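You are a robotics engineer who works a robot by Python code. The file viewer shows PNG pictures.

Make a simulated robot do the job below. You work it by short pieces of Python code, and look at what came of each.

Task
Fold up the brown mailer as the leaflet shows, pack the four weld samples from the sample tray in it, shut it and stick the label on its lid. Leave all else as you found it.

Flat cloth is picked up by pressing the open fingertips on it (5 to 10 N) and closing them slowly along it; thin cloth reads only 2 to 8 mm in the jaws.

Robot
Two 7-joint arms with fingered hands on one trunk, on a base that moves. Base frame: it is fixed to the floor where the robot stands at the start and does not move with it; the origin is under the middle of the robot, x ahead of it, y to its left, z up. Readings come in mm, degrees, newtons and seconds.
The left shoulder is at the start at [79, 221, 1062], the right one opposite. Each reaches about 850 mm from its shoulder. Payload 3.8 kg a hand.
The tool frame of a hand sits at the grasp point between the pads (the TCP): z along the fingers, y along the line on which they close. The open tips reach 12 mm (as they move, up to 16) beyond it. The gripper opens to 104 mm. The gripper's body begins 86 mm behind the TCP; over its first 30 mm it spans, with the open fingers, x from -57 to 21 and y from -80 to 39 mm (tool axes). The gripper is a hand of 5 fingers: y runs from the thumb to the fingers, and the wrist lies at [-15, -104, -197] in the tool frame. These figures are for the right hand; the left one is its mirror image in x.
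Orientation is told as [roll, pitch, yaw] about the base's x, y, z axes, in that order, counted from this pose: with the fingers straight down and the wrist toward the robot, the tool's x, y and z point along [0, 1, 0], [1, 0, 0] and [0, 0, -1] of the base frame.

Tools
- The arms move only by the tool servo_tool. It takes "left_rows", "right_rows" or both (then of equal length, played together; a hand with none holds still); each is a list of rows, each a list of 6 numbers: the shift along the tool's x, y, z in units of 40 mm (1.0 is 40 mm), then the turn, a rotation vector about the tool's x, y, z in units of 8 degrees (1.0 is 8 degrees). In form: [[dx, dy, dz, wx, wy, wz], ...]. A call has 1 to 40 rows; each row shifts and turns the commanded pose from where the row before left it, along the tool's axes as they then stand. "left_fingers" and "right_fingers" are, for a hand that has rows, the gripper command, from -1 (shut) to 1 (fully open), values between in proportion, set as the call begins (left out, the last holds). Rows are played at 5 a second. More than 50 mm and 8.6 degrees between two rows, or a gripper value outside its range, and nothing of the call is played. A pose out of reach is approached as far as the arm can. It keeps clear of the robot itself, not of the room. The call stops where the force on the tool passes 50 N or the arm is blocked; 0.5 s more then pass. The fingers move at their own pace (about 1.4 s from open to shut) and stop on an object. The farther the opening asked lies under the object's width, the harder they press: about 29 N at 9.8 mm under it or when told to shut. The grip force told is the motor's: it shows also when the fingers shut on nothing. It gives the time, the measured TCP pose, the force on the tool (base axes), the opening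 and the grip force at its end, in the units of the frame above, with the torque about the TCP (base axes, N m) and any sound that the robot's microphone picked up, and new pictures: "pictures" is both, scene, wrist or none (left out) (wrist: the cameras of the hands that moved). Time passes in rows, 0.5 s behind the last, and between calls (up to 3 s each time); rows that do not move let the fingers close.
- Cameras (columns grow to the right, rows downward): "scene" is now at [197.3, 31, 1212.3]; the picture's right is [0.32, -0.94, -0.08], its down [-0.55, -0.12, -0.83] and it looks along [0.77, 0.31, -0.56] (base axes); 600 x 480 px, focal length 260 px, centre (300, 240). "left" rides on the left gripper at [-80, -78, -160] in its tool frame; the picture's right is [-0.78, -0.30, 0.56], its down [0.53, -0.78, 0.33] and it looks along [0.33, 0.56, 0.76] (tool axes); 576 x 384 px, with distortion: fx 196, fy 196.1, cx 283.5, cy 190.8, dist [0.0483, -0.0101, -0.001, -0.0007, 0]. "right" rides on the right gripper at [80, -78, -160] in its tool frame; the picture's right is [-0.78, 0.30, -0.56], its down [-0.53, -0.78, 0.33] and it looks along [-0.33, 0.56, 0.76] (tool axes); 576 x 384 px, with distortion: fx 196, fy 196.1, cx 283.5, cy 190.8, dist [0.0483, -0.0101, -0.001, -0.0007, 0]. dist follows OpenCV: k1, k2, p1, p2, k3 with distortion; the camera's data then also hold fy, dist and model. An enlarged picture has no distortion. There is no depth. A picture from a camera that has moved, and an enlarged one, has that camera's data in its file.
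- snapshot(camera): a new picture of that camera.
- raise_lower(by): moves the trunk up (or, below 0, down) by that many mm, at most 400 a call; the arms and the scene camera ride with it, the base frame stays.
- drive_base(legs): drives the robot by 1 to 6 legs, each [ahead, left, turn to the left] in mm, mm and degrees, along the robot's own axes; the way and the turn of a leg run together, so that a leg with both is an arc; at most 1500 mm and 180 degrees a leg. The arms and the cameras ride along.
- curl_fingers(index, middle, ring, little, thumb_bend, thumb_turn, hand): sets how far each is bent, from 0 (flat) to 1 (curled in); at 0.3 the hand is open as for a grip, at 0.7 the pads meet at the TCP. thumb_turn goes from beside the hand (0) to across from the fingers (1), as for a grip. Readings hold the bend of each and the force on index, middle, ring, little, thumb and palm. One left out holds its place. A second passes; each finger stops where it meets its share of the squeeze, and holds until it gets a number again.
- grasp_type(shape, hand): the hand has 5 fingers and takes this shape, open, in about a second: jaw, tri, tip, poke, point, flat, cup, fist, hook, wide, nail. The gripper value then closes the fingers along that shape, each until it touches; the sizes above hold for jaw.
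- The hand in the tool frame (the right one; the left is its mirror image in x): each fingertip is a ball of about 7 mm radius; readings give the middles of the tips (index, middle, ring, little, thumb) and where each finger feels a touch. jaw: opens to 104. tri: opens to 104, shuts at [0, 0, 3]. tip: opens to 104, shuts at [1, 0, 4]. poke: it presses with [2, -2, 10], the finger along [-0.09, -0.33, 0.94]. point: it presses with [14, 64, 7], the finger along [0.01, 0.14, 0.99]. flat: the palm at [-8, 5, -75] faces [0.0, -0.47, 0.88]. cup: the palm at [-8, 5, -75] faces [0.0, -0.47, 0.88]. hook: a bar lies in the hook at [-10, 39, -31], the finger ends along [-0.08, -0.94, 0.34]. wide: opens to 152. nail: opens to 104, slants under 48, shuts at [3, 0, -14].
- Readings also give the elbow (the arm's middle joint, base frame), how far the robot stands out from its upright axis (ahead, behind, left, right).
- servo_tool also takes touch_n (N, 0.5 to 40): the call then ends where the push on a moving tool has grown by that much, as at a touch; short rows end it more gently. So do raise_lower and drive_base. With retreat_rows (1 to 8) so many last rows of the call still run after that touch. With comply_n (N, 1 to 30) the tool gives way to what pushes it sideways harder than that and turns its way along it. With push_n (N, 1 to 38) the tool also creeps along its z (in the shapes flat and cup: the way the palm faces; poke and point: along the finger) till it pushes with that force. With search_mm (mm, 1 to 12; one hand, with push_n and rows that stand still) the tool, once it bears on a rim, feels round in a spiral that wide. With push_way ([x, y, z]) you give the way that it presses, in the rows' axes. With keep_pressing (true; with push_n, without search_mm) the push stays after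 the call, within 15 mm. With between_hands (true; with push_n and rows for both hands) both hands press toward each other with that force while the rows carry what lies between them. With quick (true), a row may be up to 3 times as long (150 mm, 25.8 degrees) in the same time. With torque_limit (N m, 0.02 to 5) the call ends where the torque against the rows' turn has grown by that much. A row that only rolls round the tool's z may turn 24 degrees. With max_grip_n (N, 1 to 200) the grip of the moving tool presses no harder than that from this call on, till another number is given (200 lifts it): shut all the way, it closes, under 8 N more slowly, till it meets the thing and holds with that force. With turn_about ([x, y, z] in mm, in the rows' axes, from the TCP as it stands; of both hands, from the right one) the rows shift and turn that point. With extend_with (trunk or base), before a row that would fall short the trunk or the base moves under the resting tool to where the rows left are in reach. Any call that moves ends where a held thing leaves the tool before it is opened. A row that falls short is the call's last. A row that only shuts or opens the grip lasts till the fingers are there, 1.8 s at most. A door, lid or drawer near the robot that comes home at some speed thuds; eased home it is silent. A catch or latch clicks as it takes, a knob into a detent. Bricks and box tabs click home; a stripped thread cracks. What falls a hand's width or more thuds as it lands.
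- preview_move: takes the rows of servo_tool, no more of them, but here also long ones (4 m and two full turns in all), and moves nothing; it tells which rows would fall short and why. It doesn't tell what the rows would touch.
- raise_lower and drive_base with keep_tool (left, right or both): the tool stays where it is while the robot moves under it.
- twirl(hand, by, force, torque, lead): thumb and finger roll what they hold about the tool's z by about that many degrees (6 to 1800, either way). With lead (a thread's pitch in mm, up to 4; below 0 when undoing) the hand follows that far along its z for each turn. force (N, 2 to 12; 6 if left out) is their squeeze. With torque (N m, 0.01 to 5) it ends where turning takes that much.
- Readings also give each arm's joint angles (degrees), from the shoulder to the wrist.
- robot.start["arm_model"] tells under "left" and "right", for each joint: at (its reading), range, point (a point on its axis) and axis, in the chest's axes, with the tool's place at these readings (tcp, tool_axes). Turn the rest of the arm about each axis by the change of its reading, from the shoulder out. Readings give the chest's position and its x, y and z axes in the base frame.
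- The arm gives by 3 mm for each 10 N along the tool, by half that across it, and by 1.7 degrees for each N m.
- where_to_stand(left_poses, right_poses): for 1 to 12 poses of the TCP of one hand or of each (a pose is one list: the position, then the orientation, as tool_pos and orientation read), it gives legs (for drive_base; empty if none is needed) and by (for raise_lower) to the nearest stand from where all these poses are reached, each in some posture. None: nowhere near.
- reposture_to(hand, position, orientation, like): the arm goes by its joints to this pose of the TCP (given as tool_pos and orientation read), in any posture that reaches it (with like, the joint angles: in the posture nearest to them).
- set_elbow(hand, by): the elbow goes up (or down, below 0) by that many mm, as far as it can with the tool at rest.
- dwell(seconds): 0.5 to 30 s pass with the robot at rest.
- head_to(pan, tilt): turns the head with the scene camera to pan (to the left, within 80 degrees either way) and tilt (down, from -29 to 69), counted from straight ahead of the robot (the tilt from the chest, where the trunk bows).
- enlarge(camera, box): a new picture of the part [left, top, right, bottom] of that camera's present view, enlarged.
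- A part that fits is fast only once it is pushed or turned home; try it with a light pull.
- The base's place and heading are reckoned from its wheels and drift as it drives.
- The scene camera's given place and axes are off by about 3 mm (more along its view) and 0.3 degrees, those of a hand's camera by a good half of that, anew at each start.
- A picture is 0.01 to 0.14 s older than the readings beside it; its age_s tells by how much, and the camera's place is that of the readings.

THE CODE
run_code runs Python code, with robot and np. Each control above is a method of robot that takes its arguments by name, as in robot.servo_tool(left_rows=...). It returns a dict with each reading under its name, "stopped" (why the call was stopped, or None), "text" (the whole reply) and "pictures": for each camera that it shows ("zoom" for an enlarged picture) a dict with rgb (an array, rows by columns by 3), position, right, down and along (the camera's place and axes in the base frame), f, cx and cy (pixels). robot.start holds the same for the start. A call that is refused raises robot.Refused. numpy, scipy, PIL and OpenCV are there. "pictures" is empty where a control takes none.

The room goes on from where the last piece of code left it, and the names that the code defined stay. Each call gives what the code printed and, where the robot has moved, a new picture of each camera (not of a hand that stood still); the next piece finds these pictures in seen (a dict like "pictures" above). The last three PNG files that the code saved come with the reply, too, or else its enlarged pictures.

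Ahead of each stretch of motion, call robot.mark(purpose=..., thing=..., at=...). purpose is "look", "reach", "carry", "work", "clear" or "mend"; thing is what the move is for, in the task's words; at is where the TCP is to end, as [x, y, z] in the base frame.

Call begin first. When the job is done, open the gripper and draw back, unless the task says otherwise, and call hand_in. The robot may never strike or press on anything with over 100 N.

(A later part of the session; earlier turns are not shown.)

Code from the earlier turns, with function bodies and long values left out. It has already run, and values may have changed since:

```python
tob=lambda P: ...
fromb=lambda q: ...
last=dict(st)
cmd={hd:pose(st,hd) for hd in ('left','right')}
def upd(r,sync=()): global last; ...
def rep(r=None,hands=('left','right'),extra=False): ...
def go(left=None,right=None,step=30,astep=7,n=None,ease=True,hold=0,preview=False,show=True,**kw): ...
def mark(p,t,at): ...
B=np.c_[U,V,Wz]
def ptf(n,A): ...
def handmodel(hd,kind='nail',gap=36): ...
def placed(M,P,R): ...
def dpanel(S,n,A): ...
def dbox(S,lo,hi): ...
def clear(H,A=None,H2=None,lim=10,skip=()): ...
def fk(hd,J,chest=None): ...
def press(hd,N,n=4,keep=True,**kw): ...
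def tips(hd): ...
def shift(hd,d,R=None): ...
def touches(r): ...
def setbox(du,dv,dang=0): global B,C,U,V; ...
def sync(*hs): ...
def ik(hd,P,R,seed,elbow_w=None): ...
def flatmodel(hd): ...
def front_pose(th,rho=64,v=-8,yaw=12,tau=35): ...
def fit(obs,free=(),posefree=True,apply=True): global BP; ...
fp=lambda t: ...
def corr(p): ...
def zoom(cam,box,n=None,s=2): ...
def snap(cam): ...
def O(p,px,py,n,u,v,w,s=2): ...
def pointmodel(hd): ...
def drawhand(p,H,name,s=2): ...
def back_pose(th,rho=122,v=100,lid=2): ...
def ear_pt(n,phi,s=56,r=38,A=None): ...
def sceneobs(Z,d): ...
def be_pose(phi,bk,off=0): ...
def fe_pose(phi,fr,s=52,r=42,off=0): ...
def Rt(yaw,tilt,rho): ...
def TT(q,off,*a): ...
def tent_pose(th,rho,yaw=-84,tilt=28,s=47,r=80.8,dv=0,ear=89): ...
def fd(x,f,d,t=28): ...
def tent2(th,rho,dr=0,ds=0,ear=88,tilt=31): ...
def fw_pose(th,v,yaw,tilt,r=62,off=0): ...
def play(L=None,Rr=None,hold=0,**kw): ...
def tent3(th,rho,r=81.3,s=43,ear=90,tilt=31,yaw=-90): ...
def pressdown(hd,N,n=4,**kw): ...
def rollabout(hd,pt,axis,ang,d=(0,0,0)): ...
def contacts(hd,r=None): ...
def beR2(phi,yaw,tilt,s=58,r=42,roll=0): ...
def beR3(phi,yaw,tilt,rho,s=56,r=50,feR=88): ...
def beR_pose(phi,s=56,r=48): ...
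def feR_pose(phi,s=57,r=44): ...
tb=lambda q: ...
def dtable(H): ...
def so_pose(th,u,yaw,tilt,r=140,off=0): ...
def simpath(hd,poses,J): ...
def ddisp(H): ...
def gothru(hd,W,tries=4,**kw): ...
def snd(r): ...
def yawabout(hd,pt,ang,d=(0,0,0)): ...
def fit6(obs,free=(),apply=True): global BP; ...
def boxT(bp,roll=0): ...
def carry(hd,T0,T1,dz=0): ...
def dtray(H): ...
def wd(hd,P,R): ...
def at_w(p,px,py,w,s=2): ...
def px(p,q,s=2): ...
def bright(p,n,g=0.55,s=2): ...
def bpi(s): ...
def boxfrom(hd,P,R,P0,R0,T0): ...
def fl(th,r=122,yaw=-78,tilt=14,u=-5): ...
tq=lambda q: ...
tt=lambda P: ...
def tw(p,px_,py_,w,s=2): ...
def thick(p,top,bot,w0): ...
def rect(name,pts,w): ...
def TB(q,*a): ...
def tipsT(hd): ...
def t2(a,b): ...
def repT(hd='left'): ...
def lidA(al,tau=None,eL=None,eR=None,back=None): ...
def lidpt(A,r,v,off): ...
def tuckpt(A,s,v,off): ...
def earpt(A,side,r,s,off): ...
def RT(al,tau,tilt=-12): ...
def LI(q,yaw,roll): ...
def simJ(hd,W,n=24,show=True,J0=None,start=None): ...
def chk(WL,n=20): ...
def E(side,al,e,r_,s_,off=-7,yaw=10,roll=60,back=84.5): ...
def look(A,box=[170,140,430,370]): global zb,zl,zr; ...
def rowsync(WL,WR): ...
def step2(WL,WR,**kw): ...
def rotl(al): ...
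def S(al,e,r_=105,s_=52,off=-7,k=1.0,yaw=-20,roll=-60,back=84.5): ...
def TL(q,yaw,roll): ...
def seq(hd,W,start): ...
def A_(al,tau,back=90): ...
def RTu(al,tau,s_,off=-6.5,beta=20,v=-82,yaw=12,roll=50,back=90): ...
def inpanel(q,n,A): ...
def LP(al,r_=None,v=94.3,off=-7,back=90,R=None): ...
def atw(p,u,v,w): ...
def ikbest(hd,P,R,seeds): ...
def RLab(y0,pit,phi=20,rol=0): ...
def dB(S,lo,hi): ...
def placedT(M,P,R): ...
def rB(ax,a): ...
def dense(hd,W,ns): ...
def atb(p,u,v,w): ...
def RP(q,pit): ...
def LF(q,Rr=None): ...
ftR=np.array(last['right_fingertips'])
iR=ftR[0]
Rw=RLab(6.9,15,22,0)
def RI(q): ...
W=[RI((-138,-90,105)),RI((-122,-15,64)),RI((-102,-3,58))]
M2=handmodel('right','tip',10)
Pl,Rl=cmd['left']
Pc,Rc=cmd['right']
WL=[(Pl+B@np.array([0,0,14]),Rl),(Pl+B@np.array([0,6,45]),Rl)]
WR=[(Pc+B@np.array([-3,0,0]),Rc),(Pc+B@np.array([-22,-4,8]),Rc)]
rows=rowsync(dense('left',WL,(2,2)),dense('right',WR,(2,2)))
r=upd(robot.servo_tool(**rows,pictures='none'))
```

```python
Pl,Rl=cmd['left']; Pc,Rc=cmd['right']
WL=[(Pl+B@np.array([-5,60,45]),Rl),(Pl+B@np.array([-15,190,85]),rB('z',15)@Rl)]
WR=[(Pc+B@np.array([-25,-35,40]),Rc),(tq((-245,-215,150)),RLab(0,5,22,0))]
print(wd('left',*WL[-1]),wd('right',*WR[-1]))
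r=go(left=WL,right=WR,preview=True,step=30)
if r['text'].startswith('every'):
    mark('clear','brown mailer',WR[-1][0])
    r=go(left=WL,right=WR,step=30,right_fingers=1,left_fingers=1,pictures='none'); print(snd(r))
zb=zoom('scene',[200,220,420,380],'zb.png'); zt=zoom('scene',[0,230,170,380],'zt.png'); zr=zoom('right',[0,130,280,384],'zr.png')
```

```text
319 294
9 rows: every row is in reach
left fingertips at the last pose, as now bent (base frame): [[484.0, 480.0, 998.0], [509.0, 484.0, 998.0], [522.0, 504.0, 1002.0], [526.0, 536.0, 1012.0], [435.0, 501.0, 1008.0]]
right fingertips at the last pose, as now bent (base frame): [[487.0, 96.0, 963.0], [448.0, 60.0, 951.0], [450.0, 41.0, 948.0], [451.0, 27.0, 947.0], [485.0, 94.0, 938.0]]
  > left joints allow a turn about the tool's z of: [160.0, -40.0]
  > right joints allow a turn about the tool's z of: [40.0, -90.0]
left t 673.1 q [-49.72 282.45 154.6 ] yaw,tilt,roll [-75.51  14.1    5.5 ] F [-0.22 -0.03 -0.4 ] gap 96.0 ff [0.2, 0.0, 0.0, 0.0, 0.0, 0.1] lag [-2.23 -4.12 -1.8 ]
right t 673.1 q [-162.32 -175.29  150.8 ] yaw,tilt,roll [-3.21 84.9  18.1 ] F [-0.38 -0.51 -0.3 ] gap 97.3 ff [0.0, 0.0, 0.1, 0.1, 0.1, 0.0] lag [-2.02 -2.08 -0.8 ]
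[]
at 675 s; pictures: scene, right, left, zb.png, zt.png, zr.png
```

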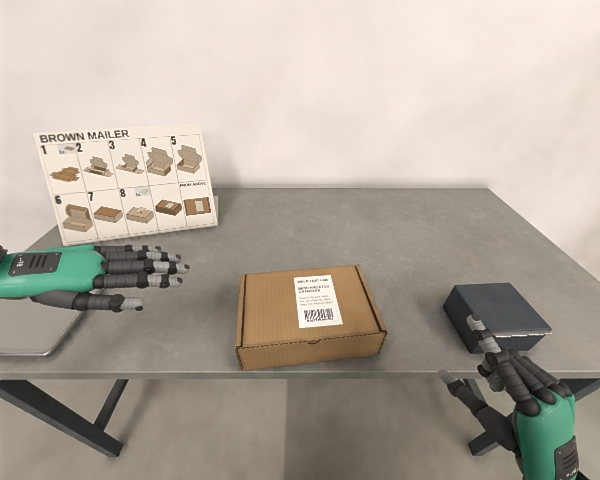

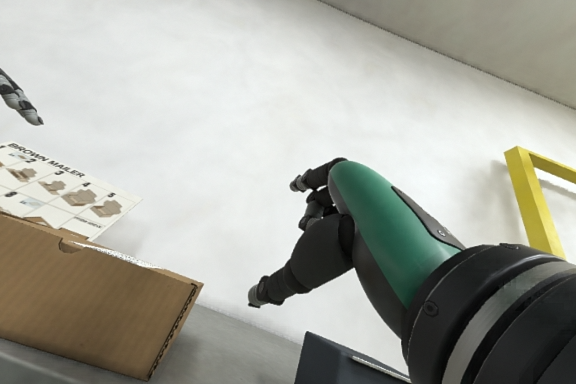

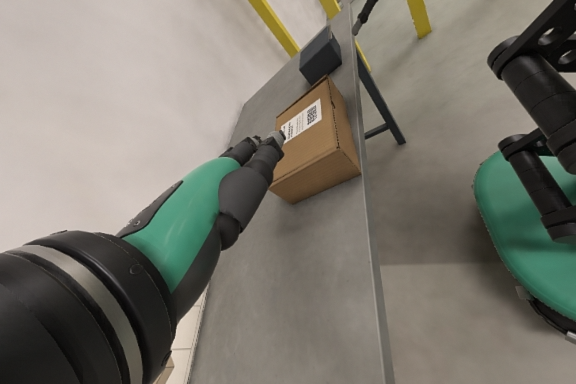

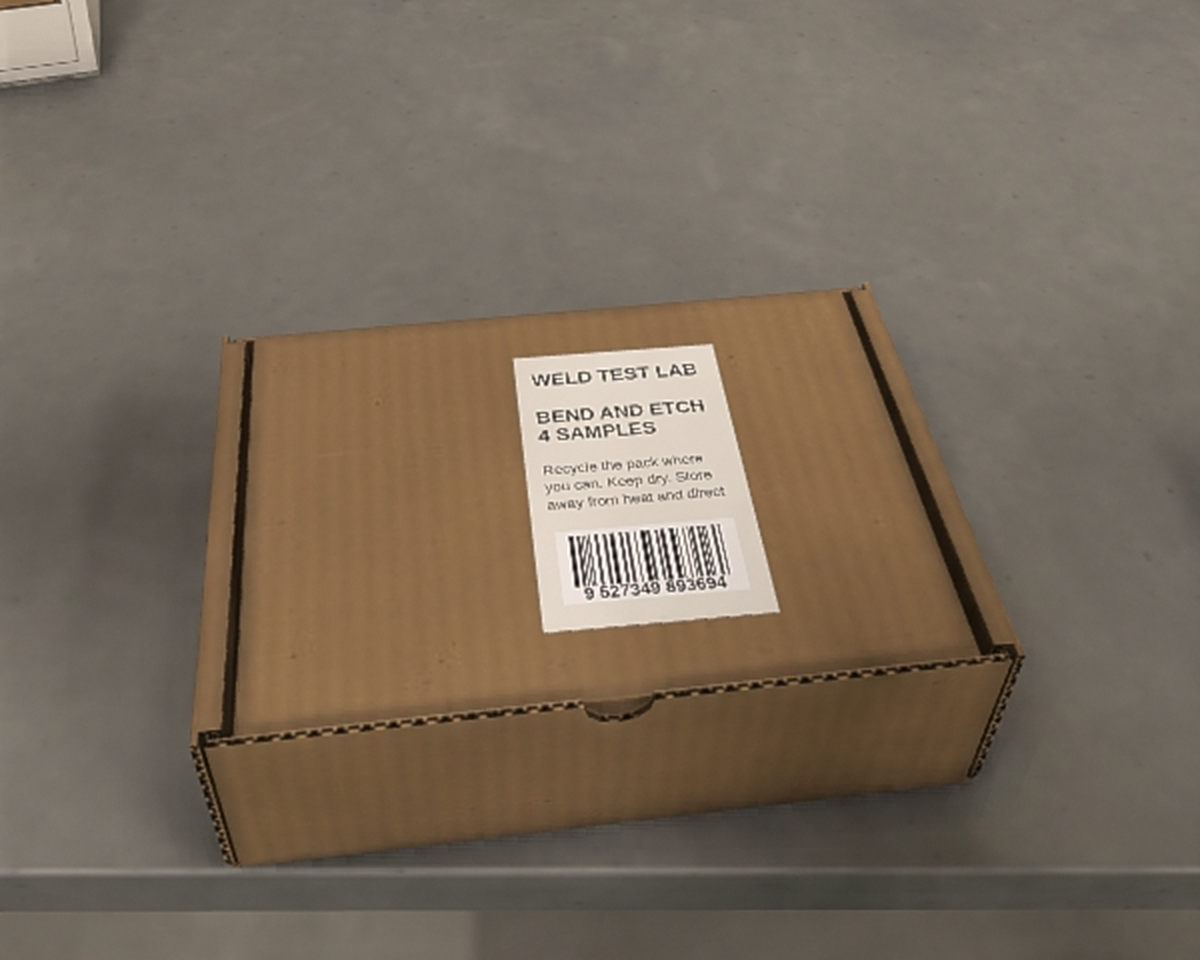

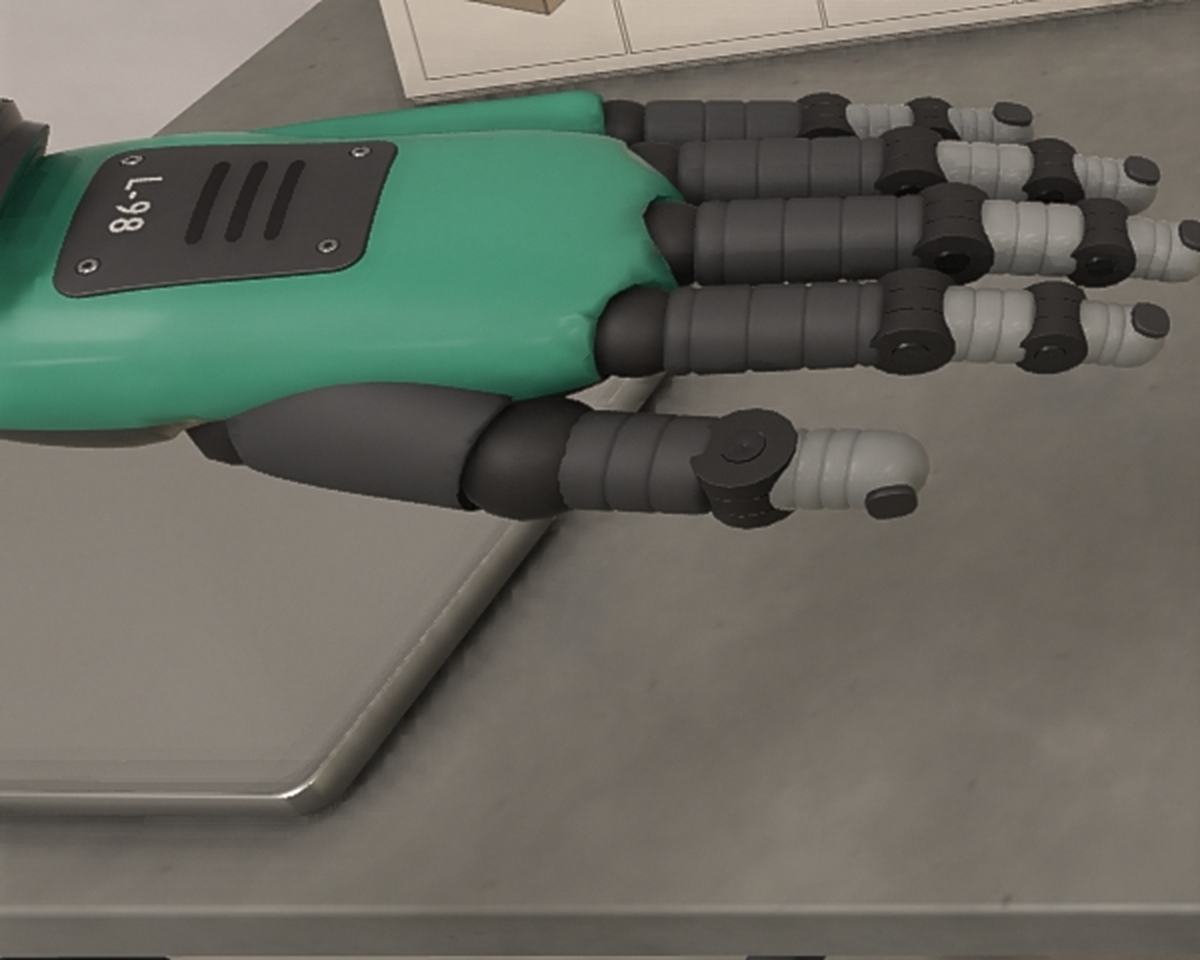

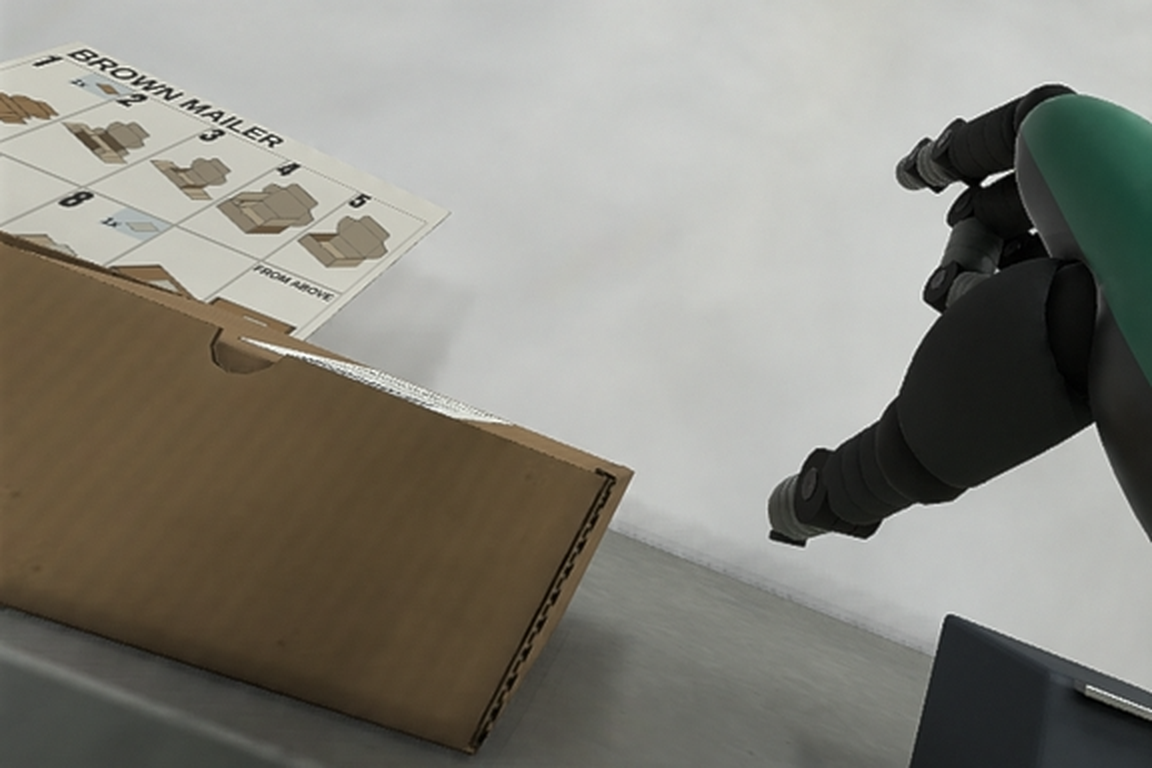

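```python
zb0=zb
r=robot.dwell(seconds=3); upd(r); print(snd(r))
zb=zoom('scene',[200,220,420,380],'zb.png')
c=np.array([atb(zb,*p,80) for p in ((514,358),(712,344),(780,611),(543,632))]); print(c,c.mean(0))
k=np.array([atb(zb,*p,80) for p in ((223,338),(867,285),(1025,656),(192,742))]); print(k,k.mean(0))
print(np.abs(zb['rgb'].astype(float)-zb0['rgb']).mean())
zl=zoom('left',[250,60,400,220],'zl.png')
```

```text
[]
[[ 57.86  16.45  80.  ]
 [ 55.69 -58.78  80.  ]
 [-59.55 -55.58  80.  ]
 [-57.68  19.68  80.  ]] [ -0.92 -19.56  80.  ]
[[  81.72  125.31   80.  ]
 [  79.3  -126.55   80.  ]
 [ -84.17 -126.43   80.  ]
 [ -80.76  125.93   80.  ]] [-0.98 -0.43 80.  ]
1.587574074074074
at 681 s; pictures: scene, zb.png, zl.png
```

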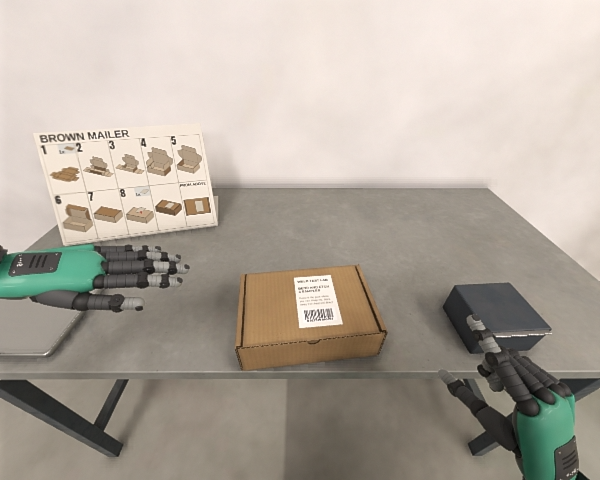

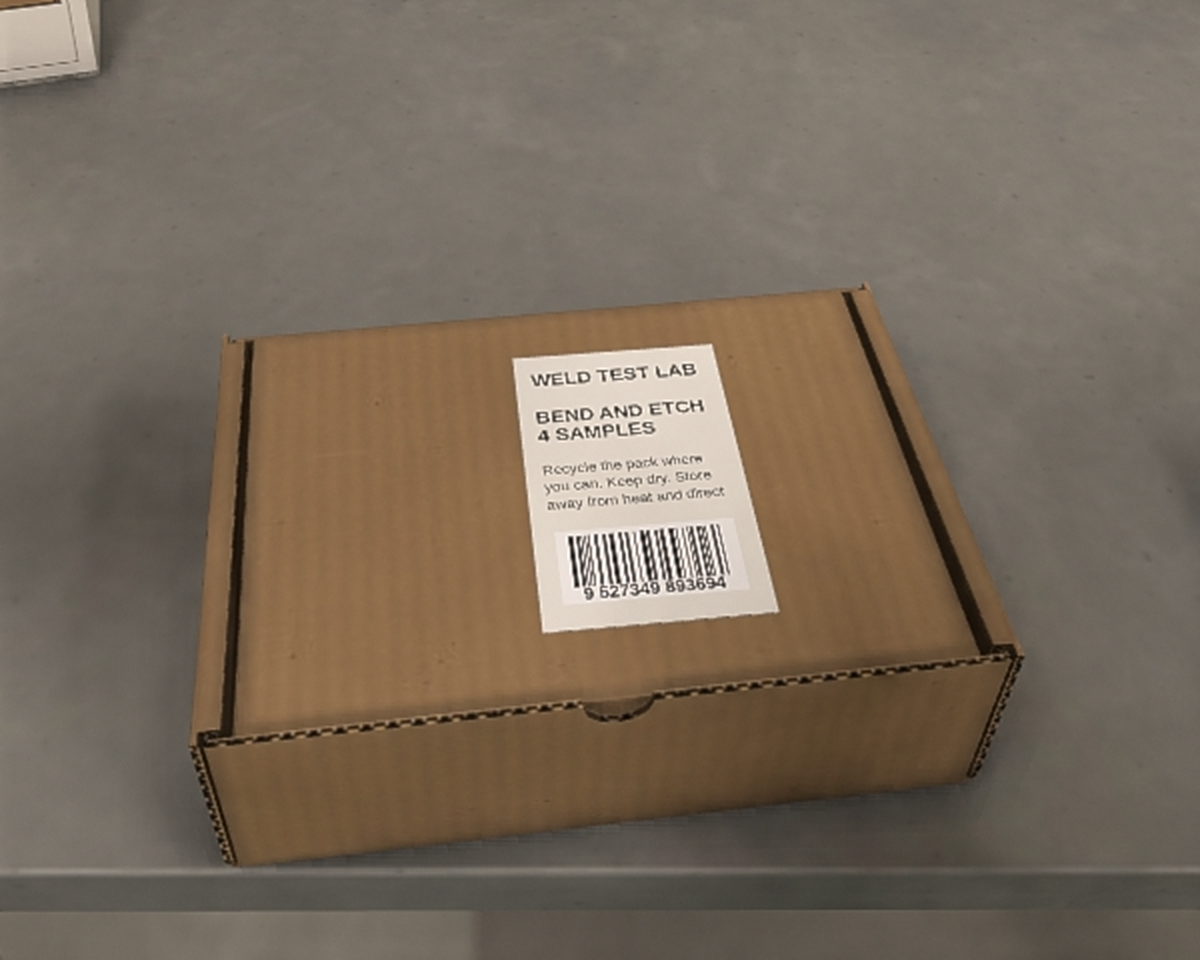

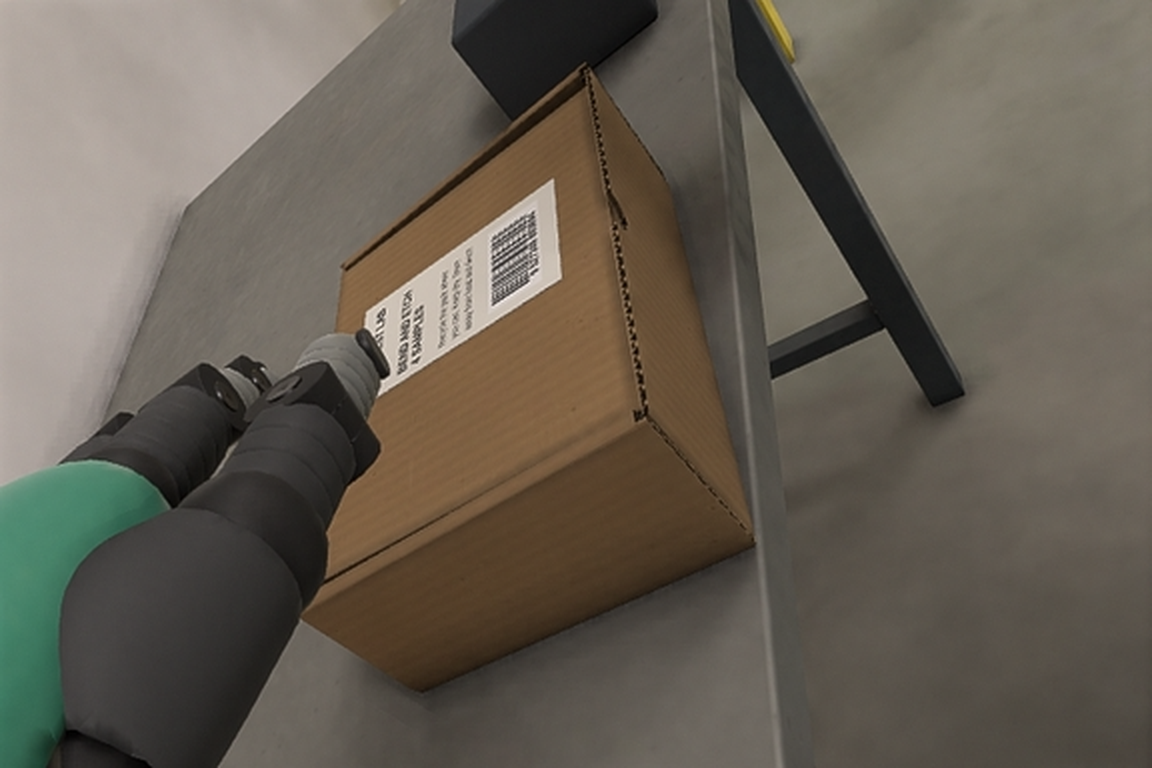

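Request:
hand_in()

```text
Handed in.
```

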